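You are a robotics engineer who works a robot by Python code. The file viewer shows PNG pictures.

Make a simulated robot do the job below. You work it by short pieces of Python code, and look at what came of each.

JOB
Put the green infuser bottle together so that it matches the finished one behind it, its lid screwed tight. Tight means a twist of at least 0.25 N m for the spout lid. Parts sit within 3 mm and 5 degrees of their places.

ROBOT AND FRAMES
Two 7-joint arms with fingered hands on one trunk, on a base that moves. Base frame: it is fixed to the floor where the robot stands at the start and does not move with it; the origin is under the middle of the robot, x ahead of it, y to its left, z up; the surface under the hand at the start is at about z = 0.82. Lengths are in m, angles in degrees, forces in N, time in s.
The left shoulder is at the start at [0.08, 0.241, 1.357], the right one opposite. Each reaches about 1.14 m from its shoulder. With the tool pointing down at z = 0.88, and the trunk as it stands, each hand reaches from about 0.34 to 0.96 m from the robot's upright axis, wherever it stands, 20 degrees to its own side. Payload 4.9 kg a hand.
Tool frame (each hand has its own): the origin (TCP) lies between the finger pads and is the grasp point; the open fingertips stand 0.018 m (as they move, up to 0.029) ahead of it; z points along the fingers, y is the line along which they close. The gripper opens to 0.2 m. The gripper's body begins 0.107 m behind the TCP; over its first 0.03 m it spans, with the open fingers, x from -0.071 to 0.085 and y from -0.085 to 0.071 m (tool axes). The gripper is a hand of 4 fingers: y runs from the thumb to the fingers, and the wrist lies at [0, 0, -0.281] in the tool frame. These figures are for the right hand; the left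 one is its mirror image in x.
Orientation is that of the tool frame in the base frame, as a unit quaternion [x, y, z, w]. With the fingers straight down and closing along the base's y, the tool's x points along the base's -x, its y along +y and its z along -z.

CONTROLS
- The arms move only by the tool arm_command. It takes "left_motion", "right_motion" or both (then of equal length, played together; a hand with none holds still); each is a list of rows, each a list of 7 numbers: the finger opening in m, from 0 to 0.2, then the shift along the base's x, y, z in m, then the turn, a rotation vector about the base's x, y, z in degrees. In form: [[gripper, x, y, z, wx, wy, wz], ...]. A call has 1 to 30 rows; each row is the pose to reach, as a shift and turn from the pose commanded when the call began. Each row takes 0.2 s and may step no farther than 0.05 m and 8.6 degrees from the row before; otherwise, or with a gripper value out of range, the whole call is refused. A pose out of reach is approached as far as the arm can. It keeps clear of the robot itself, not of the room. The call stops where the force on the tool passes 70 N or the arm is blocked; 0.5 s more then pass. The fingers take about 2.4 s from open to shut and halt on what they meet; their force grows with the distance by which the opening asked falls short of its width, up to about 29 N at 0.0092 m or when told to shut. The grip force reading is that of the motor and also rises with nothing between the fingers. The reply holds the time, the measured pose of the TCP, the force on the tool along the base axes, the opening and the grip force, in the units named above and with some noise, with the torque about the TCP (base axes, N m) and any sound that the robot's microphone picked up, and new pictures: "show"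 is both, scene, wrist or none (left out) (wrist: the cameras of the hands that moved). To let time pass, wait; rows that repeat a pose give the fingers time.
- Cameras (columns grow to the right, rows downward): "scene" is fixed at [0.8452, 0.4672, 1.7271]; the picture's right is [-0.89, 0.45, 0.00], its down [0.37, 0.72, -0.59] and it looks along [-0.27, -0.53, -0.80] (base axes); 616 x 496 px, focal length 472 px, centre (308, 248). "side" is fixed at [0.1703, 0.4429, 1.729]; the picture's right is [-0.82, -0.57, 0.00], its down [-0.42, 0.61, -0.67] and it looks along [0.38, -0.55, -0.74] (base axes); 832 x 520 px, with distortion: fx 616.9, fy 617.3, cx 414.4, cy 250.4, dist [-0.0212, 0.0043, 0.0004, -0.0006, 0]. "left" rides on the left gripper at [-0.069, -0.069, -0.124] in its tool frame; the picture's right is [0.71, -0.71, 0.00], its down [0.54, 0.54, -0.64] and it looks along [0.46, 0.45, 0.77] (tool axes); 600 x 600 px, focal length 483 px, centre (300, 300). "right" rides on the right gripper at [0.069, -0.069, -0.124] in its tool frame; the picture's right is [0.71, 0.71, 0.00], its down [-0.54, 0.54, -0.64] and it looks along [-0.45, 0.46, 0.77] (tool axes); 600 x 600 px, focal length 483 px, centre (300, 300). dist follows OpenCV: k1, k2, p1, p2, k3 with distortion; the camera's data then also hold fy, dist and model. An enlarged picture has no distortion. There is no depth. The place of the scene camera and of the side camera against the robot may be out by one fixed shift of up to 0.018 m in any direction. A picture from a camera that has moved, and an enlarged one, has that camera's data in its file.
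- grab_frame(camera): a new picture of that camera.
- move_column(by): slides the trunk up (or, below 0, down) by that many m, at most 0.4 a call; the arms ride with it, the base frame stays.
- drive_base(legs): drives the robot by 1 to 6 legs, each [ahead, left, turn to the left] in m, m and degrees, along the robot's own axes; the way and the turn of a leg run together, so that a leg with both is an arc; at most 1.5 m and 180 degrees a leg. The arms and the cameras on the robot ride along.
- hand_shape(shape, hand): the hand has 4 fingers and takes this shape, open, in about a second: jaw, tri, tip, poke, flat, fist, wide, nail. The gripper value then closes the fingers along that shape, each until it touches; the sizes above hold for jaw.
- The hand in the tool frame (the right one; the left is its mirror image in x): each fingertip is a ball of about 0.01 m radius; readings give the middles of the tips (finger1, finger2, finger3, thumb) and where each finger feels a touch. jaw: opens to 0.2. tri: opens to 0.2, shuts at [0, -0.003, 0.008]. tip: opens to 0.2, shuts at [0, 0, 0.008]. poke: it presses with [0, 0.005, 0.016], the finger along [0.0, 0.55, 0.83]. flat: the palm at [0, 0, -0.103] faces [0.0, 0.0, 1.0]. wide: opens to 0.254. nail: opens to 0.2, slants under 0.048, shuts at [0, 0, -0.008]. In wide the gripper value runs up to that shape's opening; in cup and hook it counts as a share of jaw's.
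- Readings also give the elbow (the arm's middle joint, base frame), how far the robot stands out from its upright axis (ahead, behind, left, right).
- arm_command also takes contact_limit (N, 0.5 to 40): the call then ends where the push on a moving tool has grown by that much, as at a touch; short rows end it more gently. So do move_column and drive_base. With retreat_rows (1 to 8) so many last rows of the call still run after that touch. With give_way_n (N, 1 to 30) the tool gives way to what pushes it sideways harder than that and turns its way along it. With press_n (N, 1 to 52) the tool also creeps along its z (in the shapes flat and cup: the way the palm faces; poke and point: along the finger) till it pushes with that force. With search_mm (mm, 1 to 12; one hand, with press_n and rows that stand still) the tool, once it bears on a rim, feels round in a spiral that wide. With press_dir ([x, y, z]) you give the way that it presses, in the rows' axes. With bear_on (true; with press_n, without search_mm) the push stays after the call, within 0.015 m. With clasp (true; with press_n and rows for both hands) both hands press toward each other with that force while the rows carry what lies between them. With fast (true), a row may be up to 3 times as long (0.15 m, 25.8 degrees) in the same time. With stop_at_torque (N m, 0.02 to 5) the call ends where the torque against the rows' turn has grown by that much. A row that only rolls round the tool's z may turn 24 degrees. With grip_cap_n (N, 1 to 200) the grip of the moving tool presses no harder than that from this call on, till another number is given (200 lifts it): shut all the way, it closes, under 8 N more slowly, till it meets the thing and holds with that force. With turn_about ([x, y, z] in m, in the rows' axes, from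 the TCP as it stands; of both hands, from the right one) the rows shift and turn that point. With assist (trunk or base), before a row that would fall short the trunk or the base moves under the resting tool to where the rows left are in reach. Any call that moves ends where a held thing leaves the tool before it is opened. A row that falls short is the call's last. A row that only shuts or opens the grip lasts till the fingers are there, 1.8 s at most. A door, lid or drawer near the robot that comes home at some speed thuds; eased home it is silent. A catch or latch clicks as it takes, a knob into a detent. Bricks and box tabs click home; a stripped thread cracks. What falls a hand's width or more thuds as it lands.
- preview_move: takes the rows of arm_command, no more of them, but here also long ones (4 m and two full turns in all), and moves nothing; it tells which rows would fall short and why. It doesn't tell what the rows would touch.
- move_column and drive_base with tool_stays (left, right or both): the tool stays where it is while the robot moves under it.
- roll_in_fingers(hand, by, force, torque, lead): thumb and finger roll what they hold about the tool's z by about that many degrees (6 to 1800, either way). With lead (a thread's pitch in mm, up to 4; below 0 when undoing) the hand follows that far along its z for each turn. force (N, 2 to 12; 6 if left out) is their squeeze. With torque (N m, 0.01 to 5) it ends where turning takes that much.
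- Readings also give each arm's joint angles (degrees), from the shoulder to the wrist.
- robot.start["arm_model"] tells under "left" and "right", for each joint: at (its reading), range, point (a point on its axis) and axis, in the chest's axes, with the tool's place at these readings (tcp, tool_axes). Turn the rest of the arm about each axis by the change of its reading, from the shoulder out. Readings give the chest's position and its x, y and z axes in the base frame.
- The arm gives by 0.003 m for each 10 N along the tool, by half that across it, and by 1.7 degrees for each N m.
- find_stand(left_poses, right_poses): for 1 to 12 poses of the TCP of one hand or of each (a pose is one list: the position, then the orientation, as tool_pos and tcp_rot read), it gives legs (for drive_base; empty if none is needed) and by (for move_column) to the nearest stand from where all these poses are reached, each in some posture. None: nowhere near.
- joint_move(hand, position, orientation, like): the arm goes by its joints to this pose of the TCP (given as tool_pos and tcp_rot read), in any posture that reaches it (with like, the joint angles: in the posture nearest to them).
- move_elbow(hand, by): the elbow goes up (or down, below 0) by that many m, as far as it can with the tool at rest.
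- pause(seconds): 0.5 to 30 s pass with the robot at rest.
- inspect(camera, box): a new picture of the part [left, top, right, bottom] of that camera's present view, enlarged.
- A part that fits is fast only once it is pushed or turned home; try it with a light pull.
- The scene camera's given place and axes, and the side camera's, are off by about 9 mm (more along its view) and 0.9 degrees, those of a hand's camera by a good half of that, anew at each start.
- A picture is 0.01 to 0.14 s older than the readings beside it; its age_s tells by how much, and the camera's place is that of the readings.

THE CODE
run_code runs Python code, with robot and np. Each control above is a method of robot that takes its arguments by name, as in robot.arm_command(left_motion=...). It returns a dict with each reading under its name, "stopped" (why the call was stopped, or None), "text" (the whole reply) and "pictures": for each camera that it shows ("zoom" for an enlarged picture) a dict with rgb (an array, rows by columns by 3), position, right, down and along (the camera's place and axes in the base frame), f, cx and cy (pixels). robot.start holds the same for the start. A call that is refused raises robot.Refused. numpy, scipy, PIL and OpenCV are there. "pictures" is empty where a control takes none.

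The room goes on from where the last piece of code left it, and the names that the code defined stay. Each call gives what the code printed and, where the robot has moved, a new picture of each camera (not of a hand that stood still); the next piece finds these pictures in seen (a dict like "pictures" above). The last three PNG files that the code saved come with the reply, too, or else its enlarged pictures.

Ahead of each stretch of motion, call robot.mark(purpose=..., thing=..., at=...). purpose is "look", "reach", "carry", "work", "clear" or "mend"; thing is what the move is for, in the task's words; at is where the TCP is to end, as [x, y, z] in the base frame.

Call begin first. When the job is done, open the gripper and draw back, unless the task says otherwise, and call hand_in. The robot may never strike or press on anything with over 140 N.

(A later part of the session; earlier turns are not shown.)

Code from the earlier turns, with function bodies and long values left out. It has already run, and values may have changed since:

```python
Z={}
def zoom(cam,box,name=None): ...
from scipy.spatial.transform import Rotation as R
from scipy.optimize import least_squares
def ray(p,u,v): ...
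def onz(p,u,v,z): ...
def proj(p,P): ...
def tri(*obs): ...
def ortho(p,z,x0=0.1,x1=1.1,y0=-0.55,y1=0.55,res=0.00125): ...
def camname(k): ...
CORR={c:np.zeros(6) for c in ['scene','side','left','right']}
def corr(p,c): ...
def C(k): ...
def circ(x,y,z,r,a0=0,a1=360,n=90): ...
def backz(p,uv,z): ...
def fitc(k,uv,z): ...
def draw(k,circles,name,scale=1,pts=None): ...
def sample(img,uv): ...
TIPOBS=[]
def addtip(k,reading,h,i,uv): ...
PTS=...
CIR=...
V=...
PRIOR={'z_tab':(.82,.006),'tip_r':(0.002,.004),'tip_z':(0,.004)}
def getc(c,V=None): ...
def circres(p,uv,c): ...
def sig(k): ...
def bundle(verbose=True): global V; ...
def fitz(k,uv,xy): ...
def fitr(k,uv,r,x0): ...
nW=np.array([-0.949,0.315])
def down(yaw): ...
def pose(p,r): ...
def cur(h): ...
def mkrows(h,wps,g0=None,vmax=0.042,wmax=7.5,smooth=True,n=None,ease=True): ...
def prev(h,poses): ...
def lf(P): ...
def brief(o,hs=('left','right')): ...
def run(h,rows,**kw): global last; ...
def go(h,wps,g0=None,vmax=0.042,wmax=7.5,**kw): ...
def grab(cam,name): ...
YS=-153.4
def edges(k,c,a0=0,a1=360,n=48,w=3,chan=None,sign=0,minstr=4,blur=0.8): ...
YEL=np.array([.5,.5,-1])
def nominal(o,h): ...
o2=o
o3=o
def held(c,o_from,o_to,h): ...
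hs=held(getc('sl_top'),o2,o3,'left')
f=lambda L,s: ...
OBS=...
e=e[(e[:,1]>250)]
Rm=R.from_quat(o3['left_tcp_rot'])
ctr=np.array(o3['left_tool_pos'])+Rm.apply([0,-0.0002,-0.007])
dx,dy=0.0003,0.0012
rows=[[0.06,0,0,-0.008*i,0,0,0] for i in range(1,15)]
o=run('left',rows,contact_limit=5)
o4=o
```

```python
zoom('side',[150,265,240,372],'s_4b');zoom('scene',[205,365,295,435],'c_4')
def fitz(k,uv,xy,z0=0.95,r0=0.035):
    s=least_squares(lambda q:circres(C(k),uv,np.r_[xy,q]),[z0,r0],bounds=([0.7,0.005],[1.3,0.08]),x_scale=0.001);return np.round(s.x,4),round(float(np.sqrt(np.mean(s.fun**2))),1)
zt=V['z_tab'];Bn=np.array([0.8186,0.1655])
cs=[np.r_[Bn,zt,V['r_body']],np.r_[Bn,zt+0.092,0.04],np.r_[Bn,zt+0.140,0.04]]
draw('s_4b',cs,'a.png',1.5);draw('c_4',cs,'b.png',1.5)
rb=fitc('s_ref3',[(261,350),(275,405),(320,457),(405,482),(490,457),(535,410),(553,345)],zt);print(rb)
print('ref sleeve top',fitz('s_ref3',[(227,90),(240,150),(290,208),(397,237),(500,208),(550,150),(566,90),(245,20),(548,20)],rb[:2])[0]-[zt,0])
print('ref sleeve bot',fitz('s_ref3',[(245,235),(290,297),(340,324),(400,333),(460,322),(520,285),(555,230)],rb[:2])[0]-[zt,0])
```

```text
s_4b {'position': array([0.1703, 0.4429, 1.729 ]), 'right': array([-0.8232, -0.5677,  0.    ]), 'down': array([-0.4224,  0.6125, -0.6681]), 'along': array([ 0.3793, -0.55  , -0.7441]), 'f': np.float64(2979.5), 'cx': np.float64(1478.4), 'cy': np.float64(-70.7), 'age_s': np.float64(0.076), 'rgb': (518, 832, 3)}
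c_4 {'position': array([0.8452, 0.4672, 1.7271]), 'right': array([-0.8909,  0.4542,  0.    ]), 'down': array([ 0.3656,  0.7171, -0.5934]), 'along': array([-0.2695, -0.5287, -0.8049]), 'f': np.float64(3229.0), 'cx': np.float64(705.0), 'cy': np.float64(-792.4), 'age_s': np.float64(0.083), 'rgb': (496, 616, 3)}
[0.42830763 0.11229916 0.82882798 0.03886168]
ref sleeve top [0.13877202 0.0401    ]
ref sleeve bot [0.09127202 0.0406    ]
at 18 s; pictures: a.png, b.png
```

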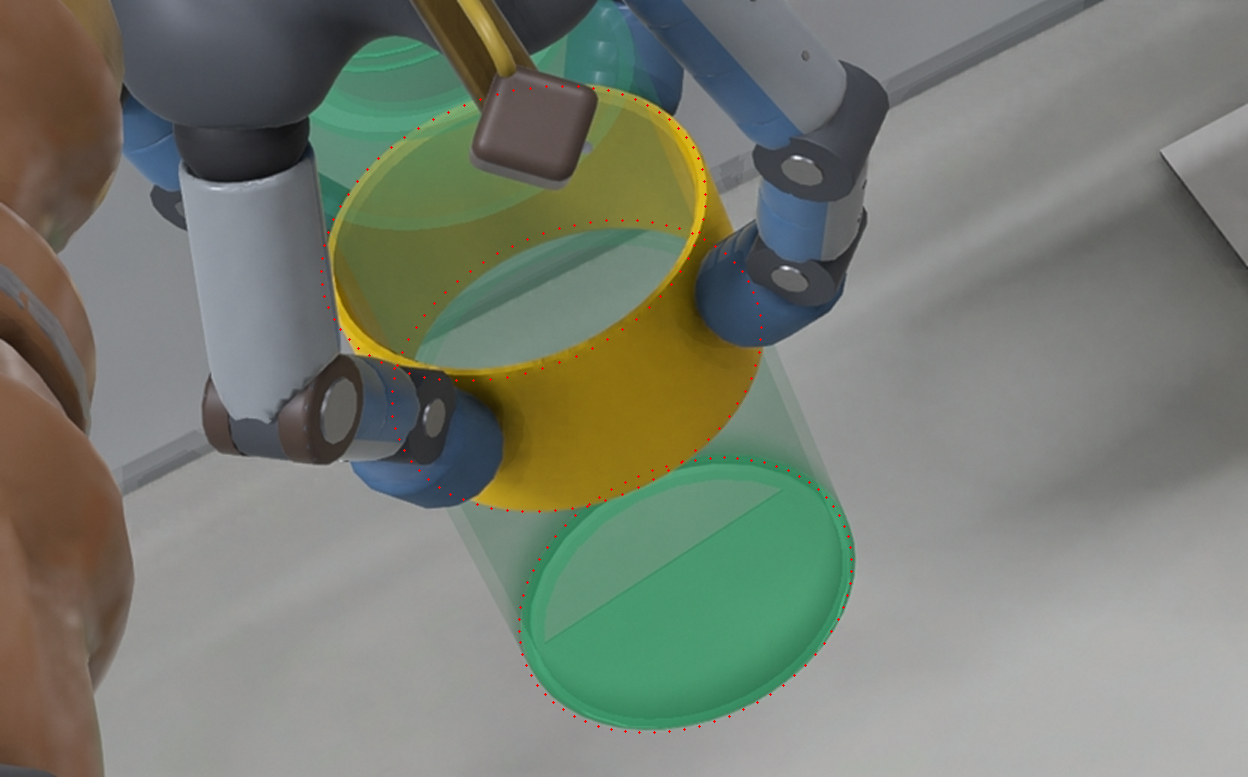

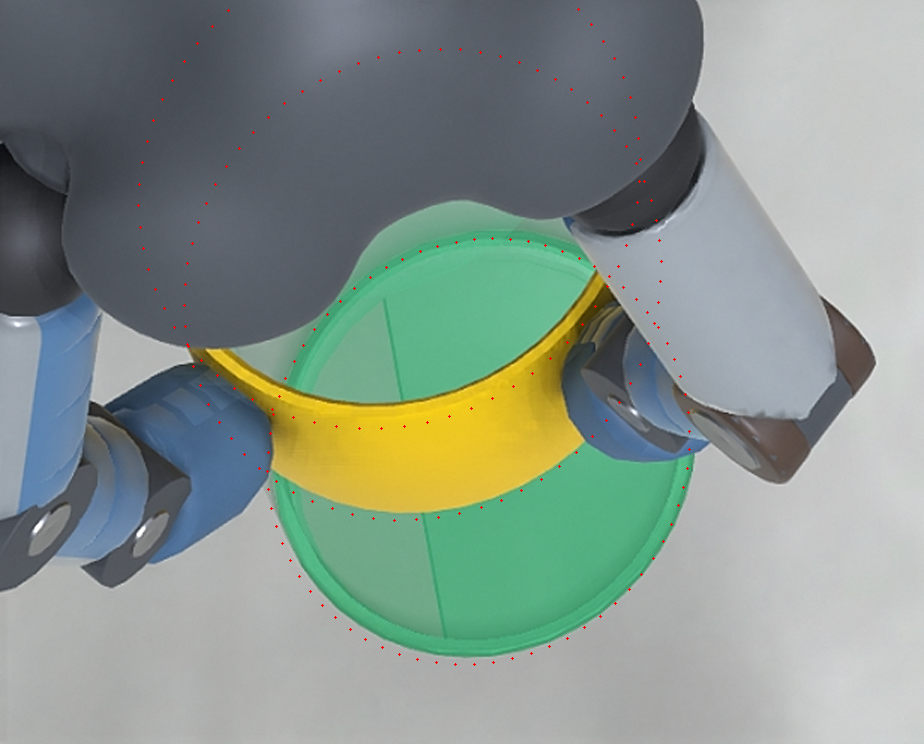

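```python
zoom('left',[170,100,270,240],'l4a');zoom('left',[370,100,470,240],'l4b')
Rm=R.from_quat(o4['left_tcp_rot']);P0=np.array(o4['left_tool_pos'])
pts=[P0+Rm.apply([x,y,z]) for x,y in [(-0.04,0),(0,-0.04)] for z in (0.002,0.008,0.014)]
draw('l4a',[],'a.png',1,pts);draw('l4b',[],'b.png',1,pts);draw('s_4b',[],'c.png',1.5,pts)
```

```text
l4a {'position': array([0.7257, 0.1959, 1.0842]), 'right': array([0.314 , 0.9494, 0.0038]), 'down': array([ 0.7285, -0.2435,  0.6404]), 'along': array([ 0.609 , -0.1983, -0.768 ]), 'f': np.float64(2069.4), 'cx': np.float64(642.9), 'cy': np.float64(857.1), 'age_s': np.float64(0.055), 'rgb': (600, 600, 3)}
l4b {'position': array([0.7257, 0.1959, 1.0842]), 'right': array([0.314 , 0.9494, 0.0038]), 'down': array([ 0.7285, -0.2435,  0.6404]), 'along': array([ 0.609 , -0.1983, -0.768 ]), 'f': np.float64(2069.4), 'cx': np.float64(-214.3), 'cy': np.float64(857.1), 'age_s': np.float64(0.055), 'rgb': (600, 600, 3)}
at 18 s; pictures: a.png, b.png, c.png
```

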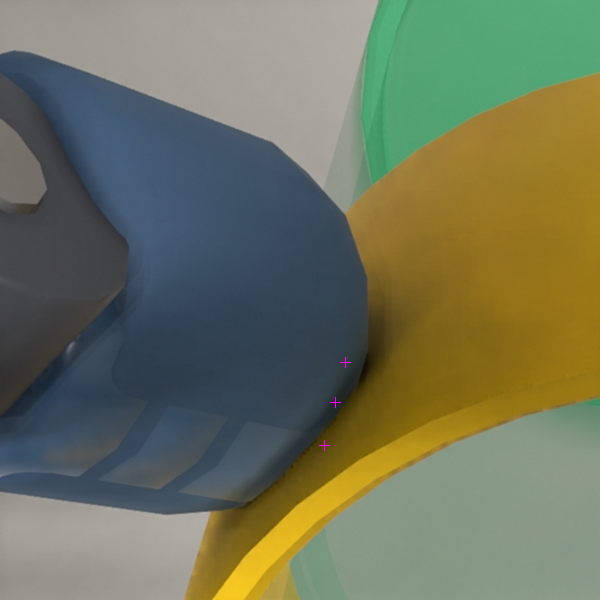

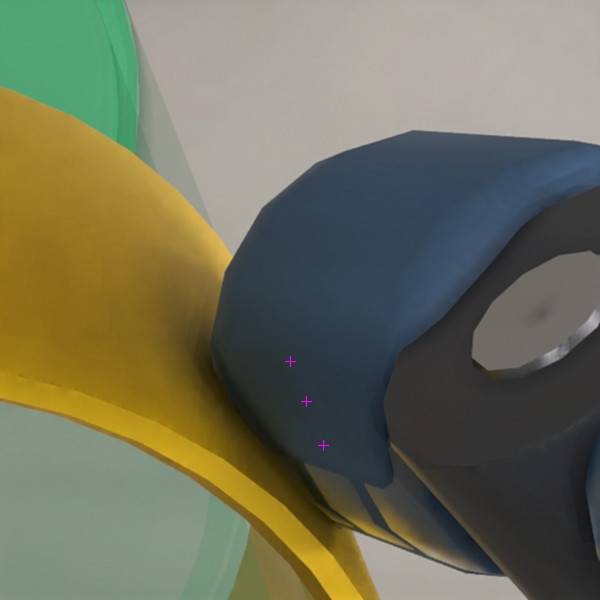

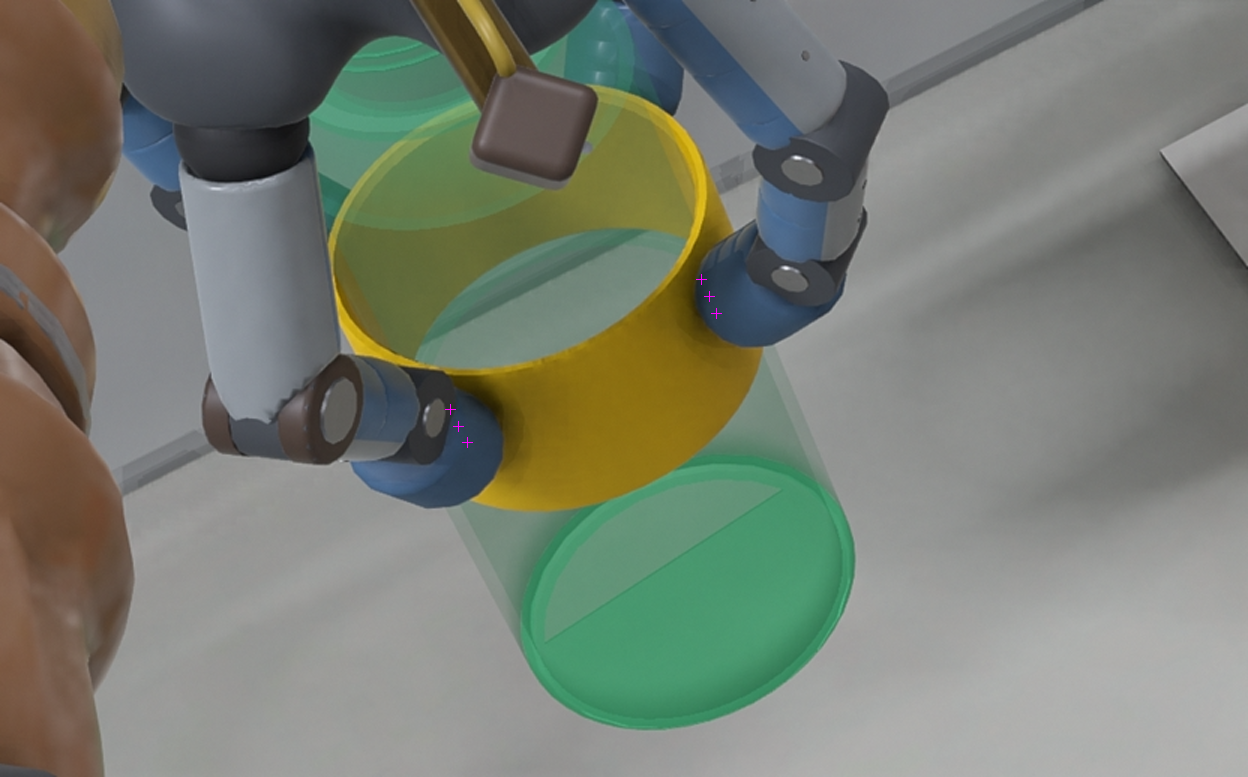

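```python
tW=np.array([0.315,0.949])
B0=np.array([0.8151,0.1646]);Bt=B0+0.020*nW+0.033*tW
p,_=cur('left');d=Bt-p[:2];print(Bt,d)
robot.mark(purpose='carry',thing='bottle body with sleeve',at=[float(Bt[0]),float(Bt[1]),0.961])
rows=[[0.06,float(d[0]*a),float(d[1]*a),dz,0,0,0] for a,dz in [(0,0.004),(0.1,0.008),(0.35,0.009),(0.65,0.009),(0.9,0.008),(1,0.006)]]
o=run('left',rows);o5=o
zoom('side',[120,265,240,385],'s_5')
```

```text
[0.806515 0.202217] [-0.012085  0.035817]
t 19.2 stopped None
left [0.8059, 0.2015, 0.9653] ypr [-1.534e+02  1.000e-01 -2.000e-01] F [-0.5, 0.0, -1.6] T [-0.04, 0.02, 0.0] w 0.0774 grip 14.2 q [33.5, 79.0, -91.5, 75.5, 79.3, -85.7, -20.8]
['left_touch: [[-0.0401, -0.0014, 0.007], [-0.0003, 0.04, 0.0081], [0.0406, 0.0007, 0.0077], [0.0012, -0.0396, 0.0076]]', "left joints allow a turn about the tool's z of: [150.0, -200.0]"]
s_5 {'position': array([0.1703, 0.4429, 1.729 ]), 'right': array([-0.8232, -0.5677,  0.    ]), 'down': array([-0.4224,  0.6125, -0.6681]), 'along': array([ 0.3793, -0.55  , -0.7441]), 'f': np.float64(2655.4), 'cx': np.float64(1428.1), 'cy': np.float64(-63.1), 'age_s': np.float64(0.076), 'rgb': (518, 832, 3)}
at 19 s; pictures: scene, left, side, 058_zoom.png
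```

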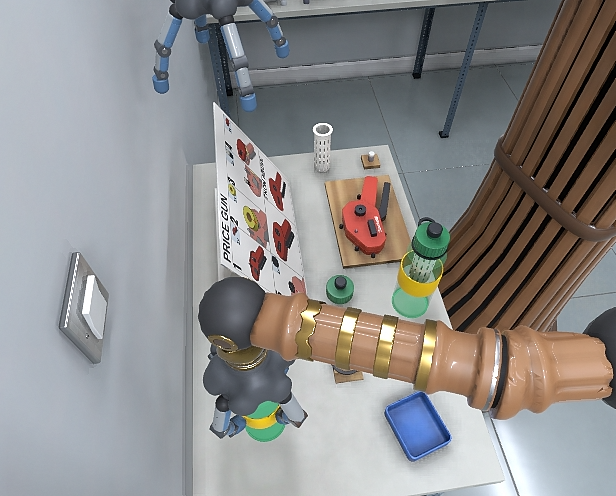

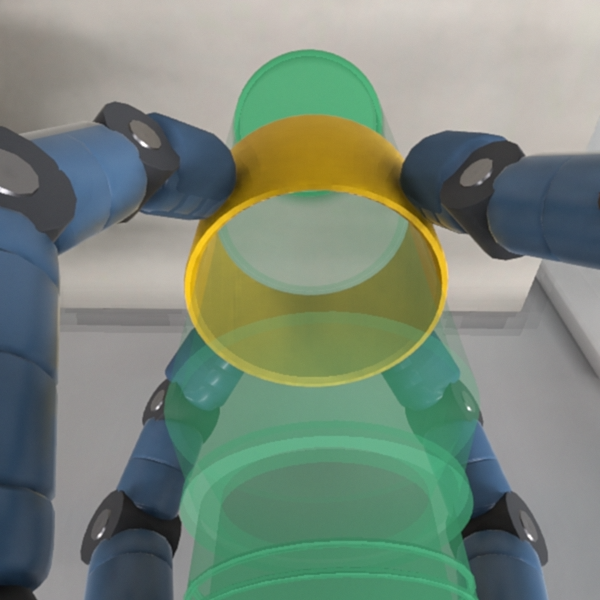

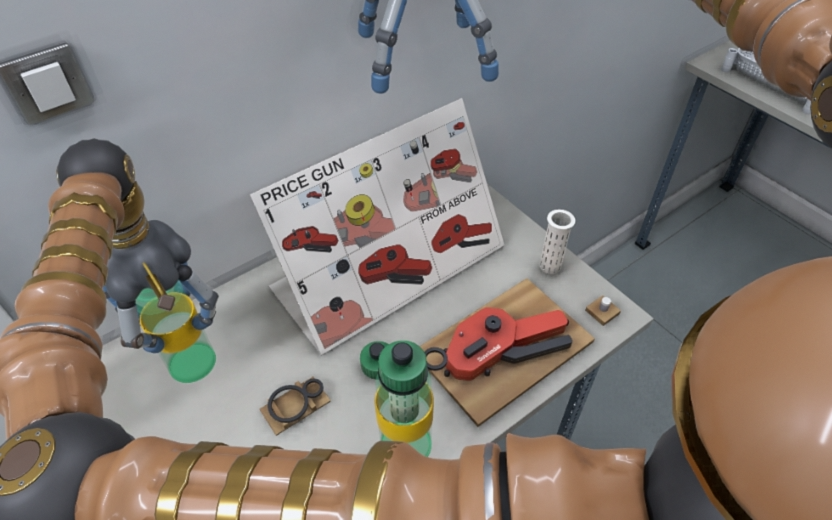

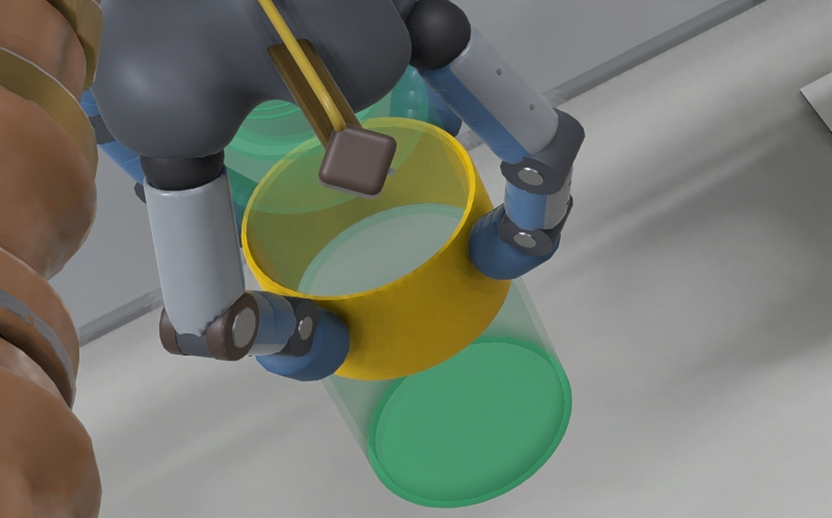

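```python
o=run('left',[[0.06,0,0,-0.002*i,0,0,0] for i in range(1,6)],contact_limit=3.5);o6=o
assert o['stopped'] and o['left_tool_pos'][2]<0.964
p,_=cur('left')
robot.mark(purpose='clear',thing='yellow sleeve',at=[0.68,0.2,1.12])
rows=[[0.104,0,0,0,0,0,0]]+mkrows('left',[([p[0],p[1],1.03],down(YS),0.104),([p[0]-0.004,p[1],1.09],down(YS+3),0.104),([p[0]-0.05,p[1],1.125],down(-130),0.104),([0.67,0.195,1.11],down(-100),0.104)],g0=0.104)
o=run('left',rows);o7=o;grab('left','l7')
```

```text
t 20.7 stopped stopped in row 5 (left hand): the force on the tool changed by as much as was asked; the commanded pose now lies on the row's line, as far along as the tool got
left [0.8055, 0.2019, 0.9601] ypr [-1.534e+02  1.000e-01 -3.000e-01] F [-0.4, 0.3, -0.5] T [0.0, 0.0, -0.01] w 0.0774 grip 14.4 q [33.4, 78.6, -91.6, 75.1, 79.0, -85.6, -21.0]
['left_touch: [[-0.0397, -0.0011, 0.0073], [-0.0006, 0.0406, 0.0081], [0.0391, 0.0008, 0.0082], [0.0011, -0.0404, 0.0068]]', "left joints allow a turn about the tool's z of: [150.0, -200.0]", "stopped in row 5 (left hand): the force on the tool changed by as much as was asked; the commanded pose now lies on the row's line, as far along as the tool got"]
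t 24.8 stopped None
left [0.6684, 0.1961, 1.1107] ypr [-100.1    0.3   -0. ] F [-0.4, 0.1, 1.1] T [0.04, -0.01, 0.0] w 0.1046 grip 0.1 q [45.4, 85.1, -83.6, 106.1, 86.6, -97.6, 50.0]
["left joints allow a turn about the tool's z of: [220.0, -120.0]"]
at 25 s; pictures: scene, left, side
```

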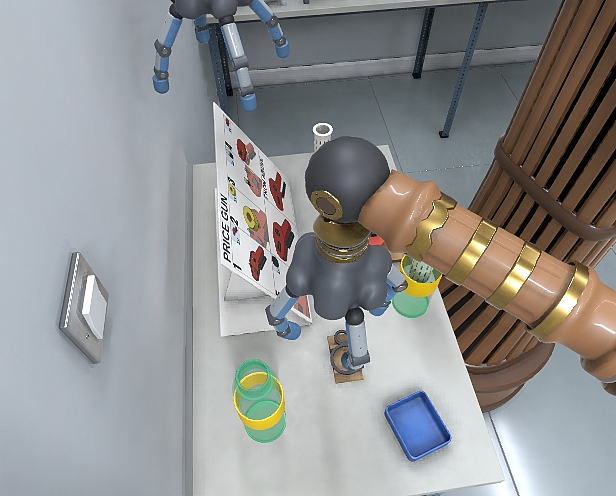

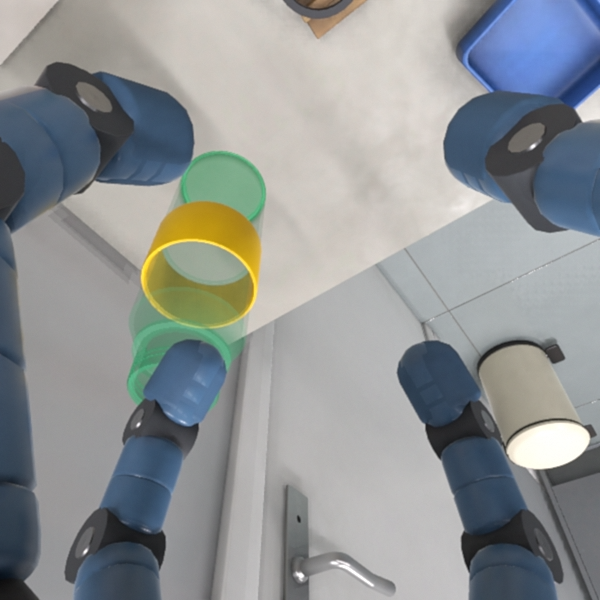

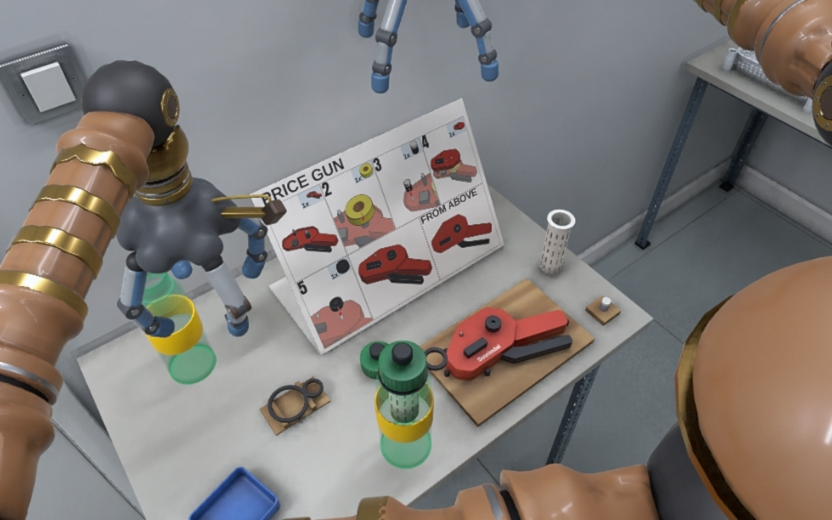

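```python
robot.mark(purpose='reach',thing='carry loop',at=[V['loop_x'],V['loop_y'],0.852])
o=robot.hand_shape(shape='tip',hand='left');last=o;brief(o,('left',));print(o['left_fingertips'])
zoom('side',[130,265,250,395],'s_7');zoom('scene',[215,350,305,450],'c_7')
Bn=np.array([0.8055,0.2015]);zt=V['z_tab']
cs=[np.r_[Bn,zt,V['r_body']],np.r_[Bn,zt+0.092,0.04],np.r_[Bn,zt+0.139,0.04],np.r_[Bn,V['z_neck'],V['r_neck']]]
draw('s_7',cs,'a.png',1.5);draw('c_7',cs,'b.png',1.5);draw('l7',cs+[getc('loop_out')],'c.png',1.5)
```

```text
t 25.6 stopped None
left [0.6688, 0.1958, 1.1107] ypr [-100.3    0.3   -0.2] F [0.5, -0.3, 0.0] T [-0.01, 0.0, 0.02] w 0.1923 grip 0.1 q [45.3, 85.1, -83.6, 105.9, 86.7, -97.7, 49.8]
[[-0.1385, 0.0003, -0.007], [0.0, 0.1085, 0.0083], [0.1432, 0.0003, -0.0102], [-0.0004, -0.1079, 0.0082]]
s_7 {'position': array([0.1703, 0.4429, 1.729 ]), 'right': array([-0.8232, -0.5677,  0.    ]), 'down': array([-0.4224,  0.6125, -0.6681]), 'along': array([ 0.3793, -0.55  , -0.7441]), 'f': np.float64(2451.2), 'cx': np.float64(1310.2), 'cy': np.float64(-58.3), 'age_s': np.float64(0.098), 'rgb': (518, 832, 3)}
c_7 {'position': array([0.8452, 0.4672, 1.7271]), 'right': array([-0.8909,  0.4542,  0.    ]), 'down': array([ 0.3656,  0.7171, -0.5934]), 'along': array([-0.2695, -0.5287, -0.8049]), 'f': np.float64(2339.9), 'cx': np.float64(546.1), 'cy': np.float64(-505.9), 'age_s': np.float64(0.077), 'rgb': (496, 616, 3)}
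at 26 s; pictures: scene, left, side, a.png, b.png, c.png
```

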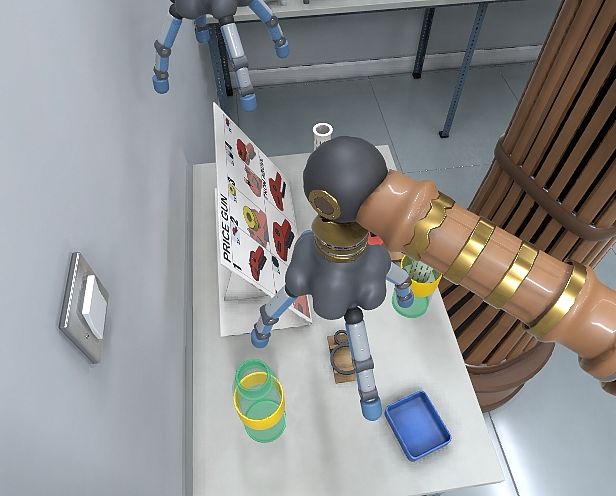

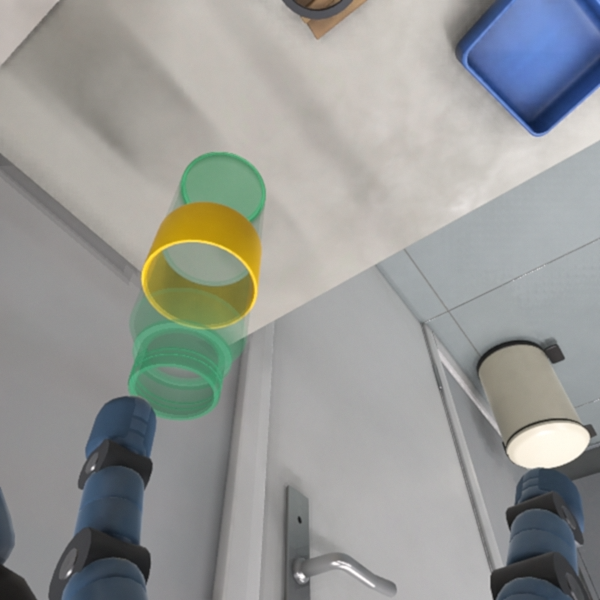

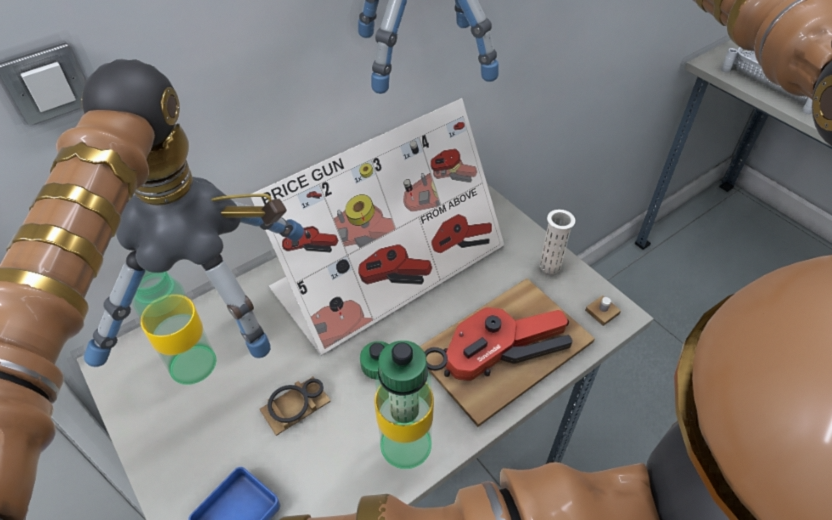

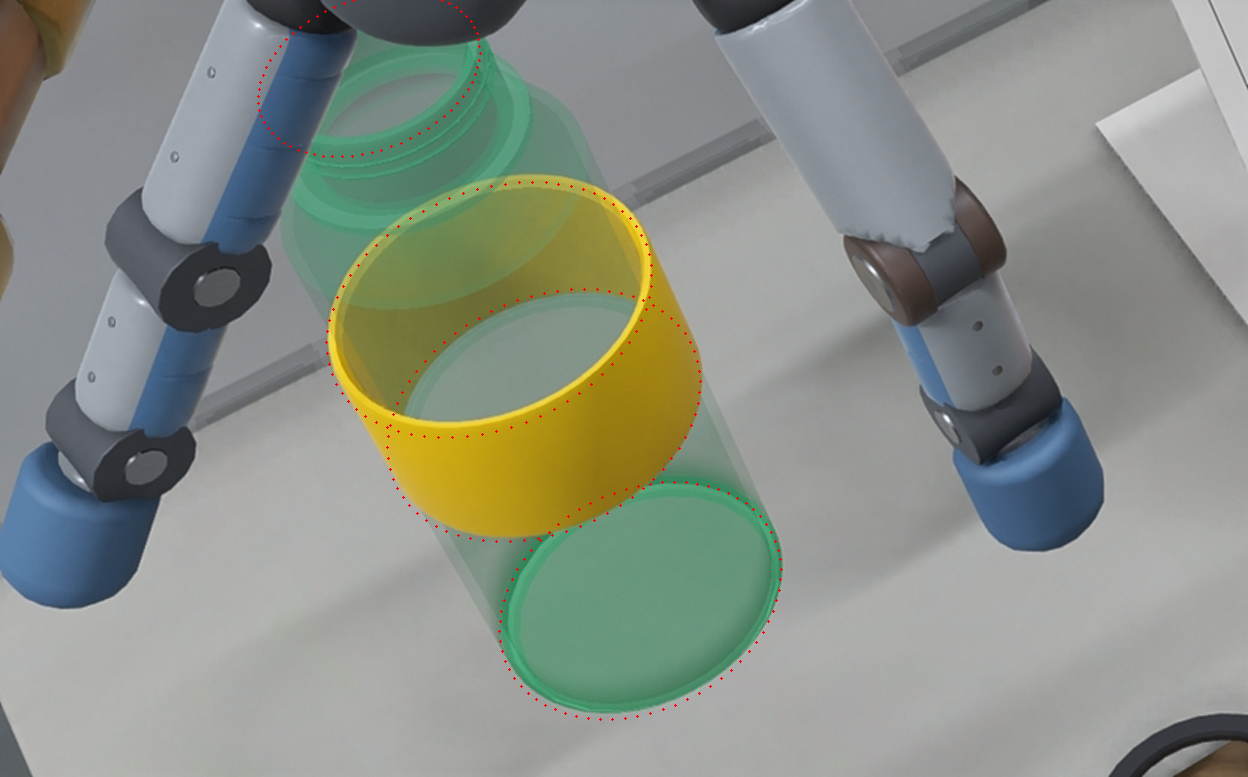

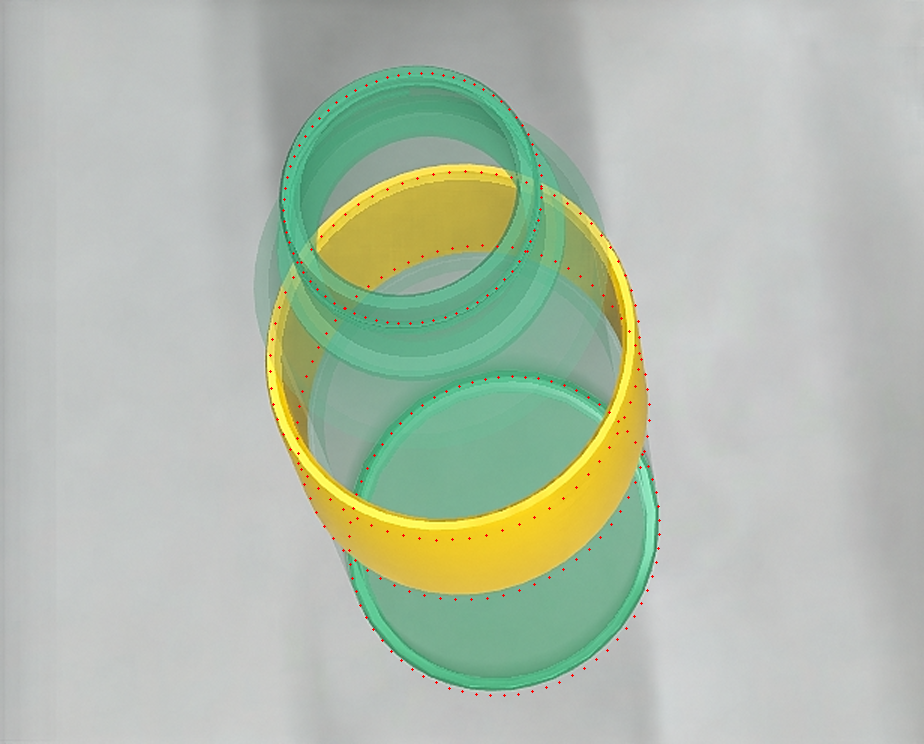

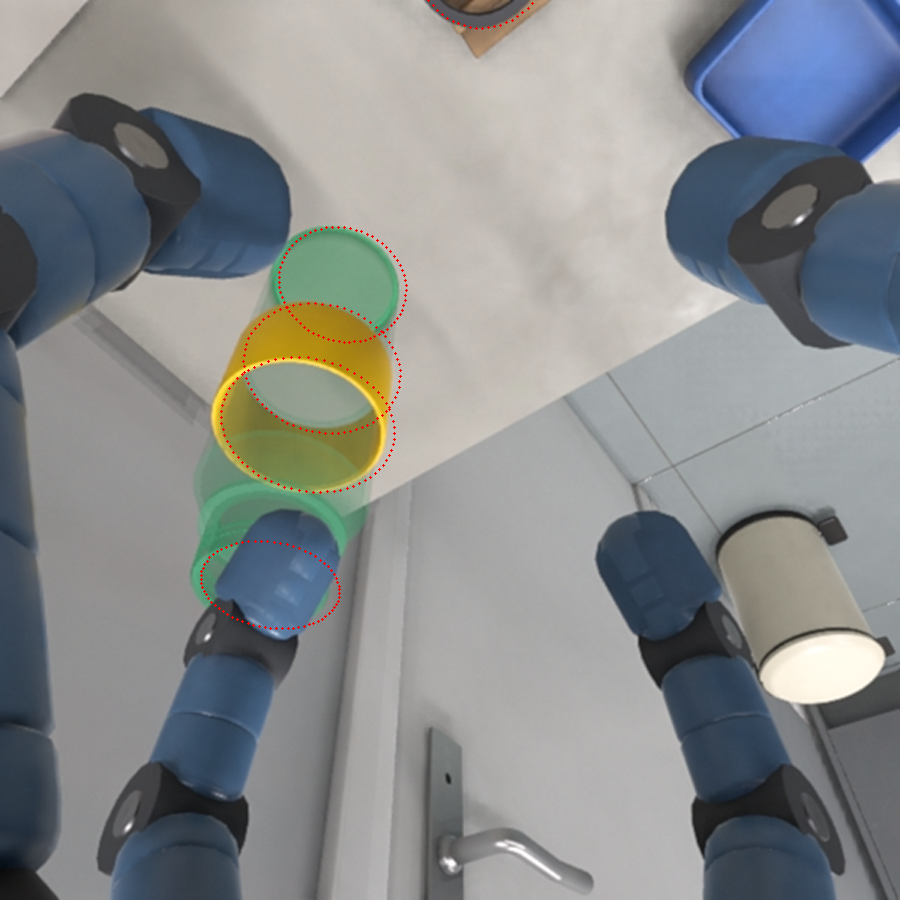

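```python
grab('left','l8');zoom('left',[100,140,300,430],'l8z')
CIR.update(neck2=('b2','z_neck','r_neck'),bot2=('b2','z_tab','r_body'),slt2=('b2','z_slt','r_sl'),neckin2=('b2','z_neck','r_nin'))
V.update(b2_x=.8055,b2_y=.1995,z_slt=zt+.14,r_nin=.0215)
OBS=[o for o in OBS if not(o[0]=='l1' and o[1]=='sl_bot')]
OBS+=[('c_7','neck2',f([(280,205),(295,135),(345,85),(415,66),(480,82),(525,130),(538,180)],1.5)),
('c_7','neckin2',f([(301,205),(318,255),(360,288),(400,296),(460,281),(503,237),(519,180)],1.5)),
('c_7','slt2',f([(266,365),(285,445),(340,503),(430,530),(520,508),(595,440),(636,335),(615,240),(560,190),(465,164),(380,183),(300,255)],1.5)),
('c_7','bot2',f([(352,570),(385,642),(440,681),(495,690),(570,671),(630,615),(658,525)],1.5)),
('s_7','slt2',f([(328,340),(345,280),(400,222),(470,185),(535,175),(600,190),(643,232),(652,270),(620,345),(550,402),(450,429),(385,414),(343,380)],1.5)),
('s_7','bot2',f([(503,640),(535,690),(610,713),(690,694),(750,645),(781,565)],1.5)),
('s_7','neck2',f([(315,151),(350,154),(400,141),(445,112),(475,75)],1.5))]
bundle()
cs=[getc(c) for c in ['neck2','bot2','slt2','neckin2']]
draw('l8z',cs,'a.png',1.5)
```

```text
l8z {'position': array([0.5895, 0.1395, 1.2352]), 'right': array([-0.5708,  0.821 ,  0.0051]), 'down': array([0.6308, 0.4346, 0.6428]), 'along': array([ 0.5256,  0.3702, -0.766 ]), 'f': np.float64(999.0), 'cx': np.float64(506.9), 'cy': np.float64(331.0), 'age_s': np.float64(0.049), 'rgb': (600, 600, 3)}
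{'sl_x': (0.6952, 0.4), 'sl_y': (0.2734, 0.4), 'body_x': (0.815, 0.3), 'body_y': (0.1647, 0.4), 'loop_x': (0.6159, 0.4), 'loop_y': (0.1682, 0.5), 'lid_x': (0.5486, 0.4), 'lid_y': (0.0212, 0.5), 'bask_x': (0.4055, 0.6), 'bask_y': (-0.3342, 1.2), 'z_sl': (0.8759, 2.3), 'z_tab': (0.8285, 2.3), 'z_neck': (1.0604, 2.3), 'z_loop': (0.8473, 2.3), 'z_lid': (0.8517, 2.4), 'z_bask': (0.9582, 2.5), 'r_sl': (0.0397, 0.1), 'r_neck': (0.0252, 0.1), 'r_body': (0.0386, 0.1), 'r_loop': (0.0318, 0.1), 'r_lid': (0.0294, 0.1), 'r_bask': (0.0243, 0.2), 'tip_r': (0.0024, 0.3), 'tip_z': (-0.0054, 2.3), 'hs_x': (0.8147, 0.3), 'hs_y': (0.1629, 0.4), 'z_hs': (1.1244, 2.3), 'z_hsb': (1.0754, 2.3), 'r_slb': (0.0401, 0.1), 'b2_x': (0.8056, 0.3), 'b2_y': (0.2, 0.4), 'z_slt': (0.9694, 2.3), 'r_nin': (0.0213, 0.2)}
scene [-2.1 -4.7  5.3] [-0.75 -0.32  0.01]
side [-3.5 -1.6  6.6] [ 0.25 -0.38  0.29]
left [-5.8 -0.4  3.8] [-0.13 -0.31  0.12]
right [ 0.8 -1.5  4.8] [-0.12 -0.01  0.21]
[(('s_body', 'neck_top'), 1.4), (('r_sl', 'sl_bot'), 1.4), (('l1', 'body_bot'), 1.9), (('l3z', 'body_bot'), 2.1), (('l3z', 'h_bot'), 1.3), (('c_7', 'slt2'), 1.4), (('s_rt', 'tip'), 1.3), (('s_rt', 'tip'), 1.9), (('s_lt', 'tip'), 1.4), (('s_lt', 'tip'), 2.2), (('l1', 'tip'), 1.4), (('s_l1', 'tip'), 2.1), ('z_tab', 1.4), ('tip_z', 1.3), ('hs_y', 3.7)]
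at 26 s; pictures: a.png
```

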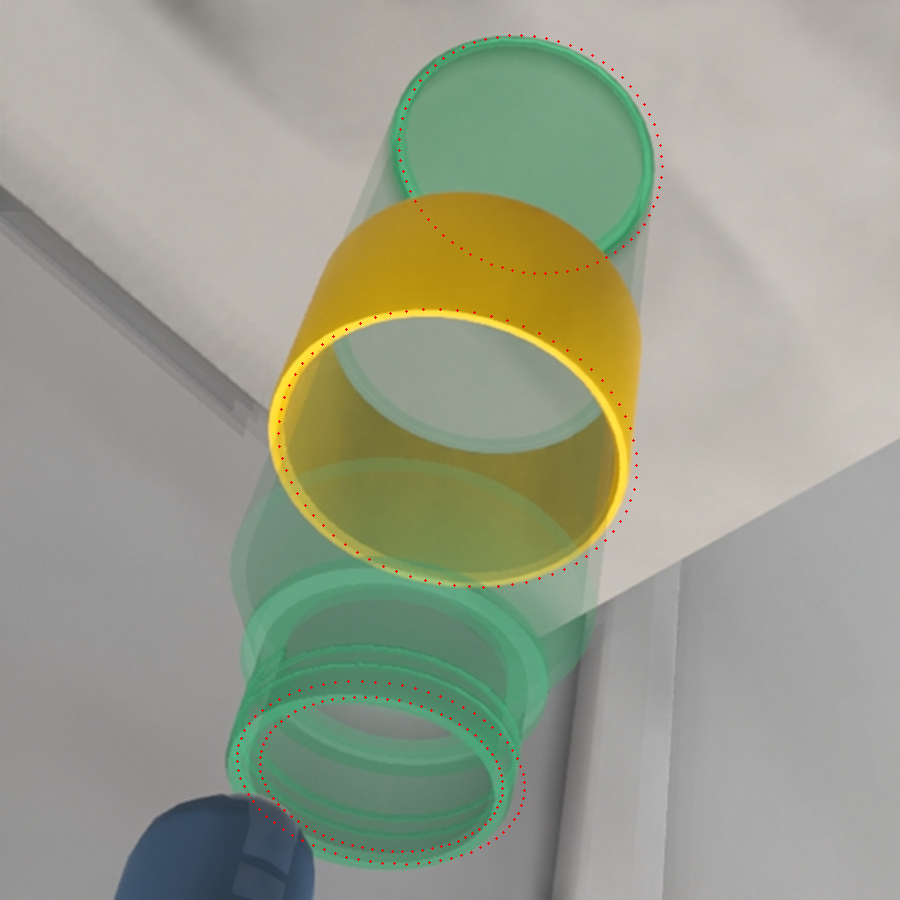

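```python
OBS+=[('l8z','bot2',f([(393,140),(410,85),(455,48),(515,36),(580,54),(635,105),(654,170),(640,220),(605,252),(405,188)],1.5)),
('l8z','slt2',f([(269,432),(290,368),(350,322),(430,309),(520,328),(595,383),(629,465),(605,540),(545,578),(470,587),(380,566),(305,510)],1.5)),
('l8z','neck2',f([(226,765),(245,722),(295,693),(360,684),(440,698),(495,735),(517,790),(495,838),(445,863),(390,869),(330,861)],1.5))]
PIC={}
def C(k): return corr(Z[k],CORR[camname(k)]+PIC.get(k,0))
def bundle(verbose=True):
    global V
    for n,ob in PTS:
        if n+'_X' not in V:
            X,_=tri(*[(C(k),u,v) for k,u,v in ob]);V[n+'_X'],V[n+'_Y'],V[n+'_Z']=X
    used={o[0] for o in OBS}|{o[0] for o in TIPOBS}|{k for n,ob in PTS for k,_,_ in ob}
    pics=sorted(k for k in used if k[0] in 'lr')
    names=list(V);cams=list(CORR);nn=len(names);nc=nn+6*len(cams)
    x0=np.r_[[V[n] for n in names],np.concatenate([CORR[c] for c in cams]),np.concatenate([PIC.get(k,np.zeros(6)) for k in pics])]
    def fn(x,parts=False):
        v=dict(zip(names,x));cc={c:x[nn+6*i:nn+6*i+6] for i,c in enumerate(cams)};pc={k:x[nc+6*i:nc+6*i+6] for i,k in enumerate(pics)}
        cache={}
        def P(k):
            if k not in cache: cache[k]=corr(Z[k],cc[camname(k)]+pc.get(k,0))
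            return cache[k]
        out=[]
        for k,c,uv in OBS: out.append(((k,c),circres(P(k),uv,getc(c,v))/sig(k)*min(1,np.sqrt(8/len(uv)))))
        for n,ob in PTS:
            for k,u,w in ob: out.append(((k,n),(proj(P(k),[v[n+'_X'],v[n+'_Y'],v[n+'_Z']])[0]-[u,w])/sig(k)/1.5))
        for k,t,rad,tz,uv in TIPOBS:
            X=t+rad*v['tip_r']+tz*v['tip_z'];d=np.linalg.norm(X-Z[k]['position'])
            out.append(((k,'tip'),(proj(P(k),X)[0]-uv)/(Z[k]['f']*0.0015/d)))
        for n,(m,s) in PRIOR.items(): out.append((n,np.array([(v[n]-m)/s])))
        for fnx in EXTRA: out.append((fnx.__name__,fnx(v,P)))
        for c in cams:
            s=np.r_[[.006,.006,.009],[np.radians(.55)]*3] if c in('scene','side') else np.r_[[.003,.003,.004],[np.radians(.32)]*3]
            out.append((c,cc[c]/s))
        for k in pics: out.append((k,pc[k]/np.r_[[.0005]*3,[np.radians(.1)]*3]))
        return out if parts else np.concatenate([o[1] for o in out])
    s=least_squares(fn,x0,x_scale=0.001,loss='soft_l1',f_scale=2,max_nfev=15)
    V=dict(zip(names,map(float,s.x)))
    for i,c in enumerate(cams): CORR[c]=s.x[nn+6*i:nn+6*i+6]
    for i,k in enumerate(pics): PIC[k]=s.x[nc+6*i:nc+6*i+6]
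    sd_=np.sqrt(np.diag(np.linalg.pinv(s.jac.T@s.jac)))
    if verbose:
        print({n:(round(V[n],4),round(float(e*1000),1)) for n,e in zip(names,sd_) if n[-1] not in 'XYZ'})
        for c in cams: print(c,np.round(CORR[c][:3]*1000,1),np.round(np.degrees(CORR[c][3:]),2))
        print([(n,round(float(np.sqrt(np.mean(r**2))),1)) for n,r in fn(s.x,True) if np.sqrt(np.mean(r**2))>1.3])
EXTRA=[]
bundle()
```

```text
{'sl_x': (0.6945, 0.4), 'sl_y': (0.2736, 0.4), 'body_x': (0.8151, 0.4), 'body_y': (0.1654, 0.4), 'loop_x': (0.6152, 0.4), 'loop_y': (0.1679, 0.5), 'lid_x': (0.548, 0.5), 'lid_y': (0.0201, 0.6), 'bask_x': (0.4056, 0.8), 'bask_y': (-0.3369, 1.4), 'z_sl': (0.8742, 2.3), 'z_tab': (0.8263, 2.4), 'z_neck': (1.06, 2.3), 'z_loop': (0.845, 2.4), 'z_lid': (0.8495, 2.5), 'z_bask': (0.9568, 2.7), 'r_sl': (0.0398, 0.1), 'r_neck': (0.0253, 0.1), 'r_body': (0.0386, 0.1), 'r_loop': (0.0319, 0.1), 'r_lid': (0.0294, 0.1), 'r_bask': (0.0243, 0.2), 'tip_r': (0.0027, 0.4), 'tip_z': (-0.0053, 2.3), 'hs_x': (0.815, 0.4), 'hs_y': (0.1635, 0.4), 'z_hs': (1.124, 2.3), 'z_hsb': (1.0747, 2.3), 'r_slb': (0.0402, 0.2), 'b2_x': (0.8056, 0.4), 'b2_y': (0.2006, 0.4), 'z_slt': (0.9681, 2.3), 'r_nin': (0.0214, 0.2)}
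scene [-1.1 -4.5  3.9] [-0.75 -0.4  -0.13]
side [-2.5 -4.3  4.6] [ 0.1  -0.4   0.13]
left [-6.3 -0.4  3.7] [ 0.01  0.08 -0.15]
right [ 0.1 -0.9  5.6] [0.05 0.03 0.11]
[(('l1', 'body_bot'), 1.8), (('l3z', 'neck_top'), 1.3), (('l3z', 'body_bot'), 2.3), (('c_7', 'slt2'), 1.4), (('l8z', 'slt2'), 1.9), (('l8z', 'neck2'), 1.7), (('s_lt', 'tip'), 1.9), ('tip_z', 1.3), ('hs_y', 2.7)]
at 26 s; pictures: none, as the robot has not moved
```

```python
L=np.array([V['loop_x'],V['loop_y']]);YL=-96
robot.mark(purpose='reach',thing='carry loop',at=[float(L[0]),float(L[1]),0.852])
o=go('left',[([*(L+[0.012,0.007]),0.98],down(YL),0.10),([*L,0.885],down(YL),0.084)],g0=0.2,vmax=0.035);o9=o
print(o['left_fingertips'])
grab('left','l9');zoom('side',[215,330,375,450],'s_9')
T9=np.array(o['left_tool_pos'])+R.from_quat(o['left_tcp_rot']).apply(o['left_fingertips'])
draw('l9',[getc('loop_out'),getc('loop_out')-[0,0,0,.0054]],'a.png',1.5,T9);draw('s_9',[getc('loop_out')],'b.png',1.3,T9)
```

```text
t 28.2 stopped None
left [0.6162, 0.1669, 0.8852] ypr [-95.8  -0.2   0.2] F [-0.1, -0.3, 0.4] T [-0.01, -0.04, 0.01] w 0.0866 grip 7.1 q [47.2, 70.2, -101.8, 108.0, 67.2, -85.2, 57.9]
["left joints allow a turn about the tool's z of: [230.0, -130.0]"]
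[[-0.1458, -0.0002, -0.0129], [-0.0001, 0.0494, 0.0071], [0.1453, -0.0004, -0.0118], [-0.0004, -0.0552, 0.0086]]
s_9 {'position': array([0.1703, 0.4429, 1.729 ]), 'right': array([-0.8232, -0.5677,  0.    ]), 'down': array([-0.4224,  0.6125, -0.6681]), 'along': array([ 0.3793, -0.55  , -0.7441]), 'f': np.float64(2651.7), 'cx': np.float64(930.5), 'cy': np.float64(-341.9), 'age_s': np.float64(0.093), 'rgb': (518, 832, 3)}
at 28 s; pictures: scene, left, side, a.png, b.png
```

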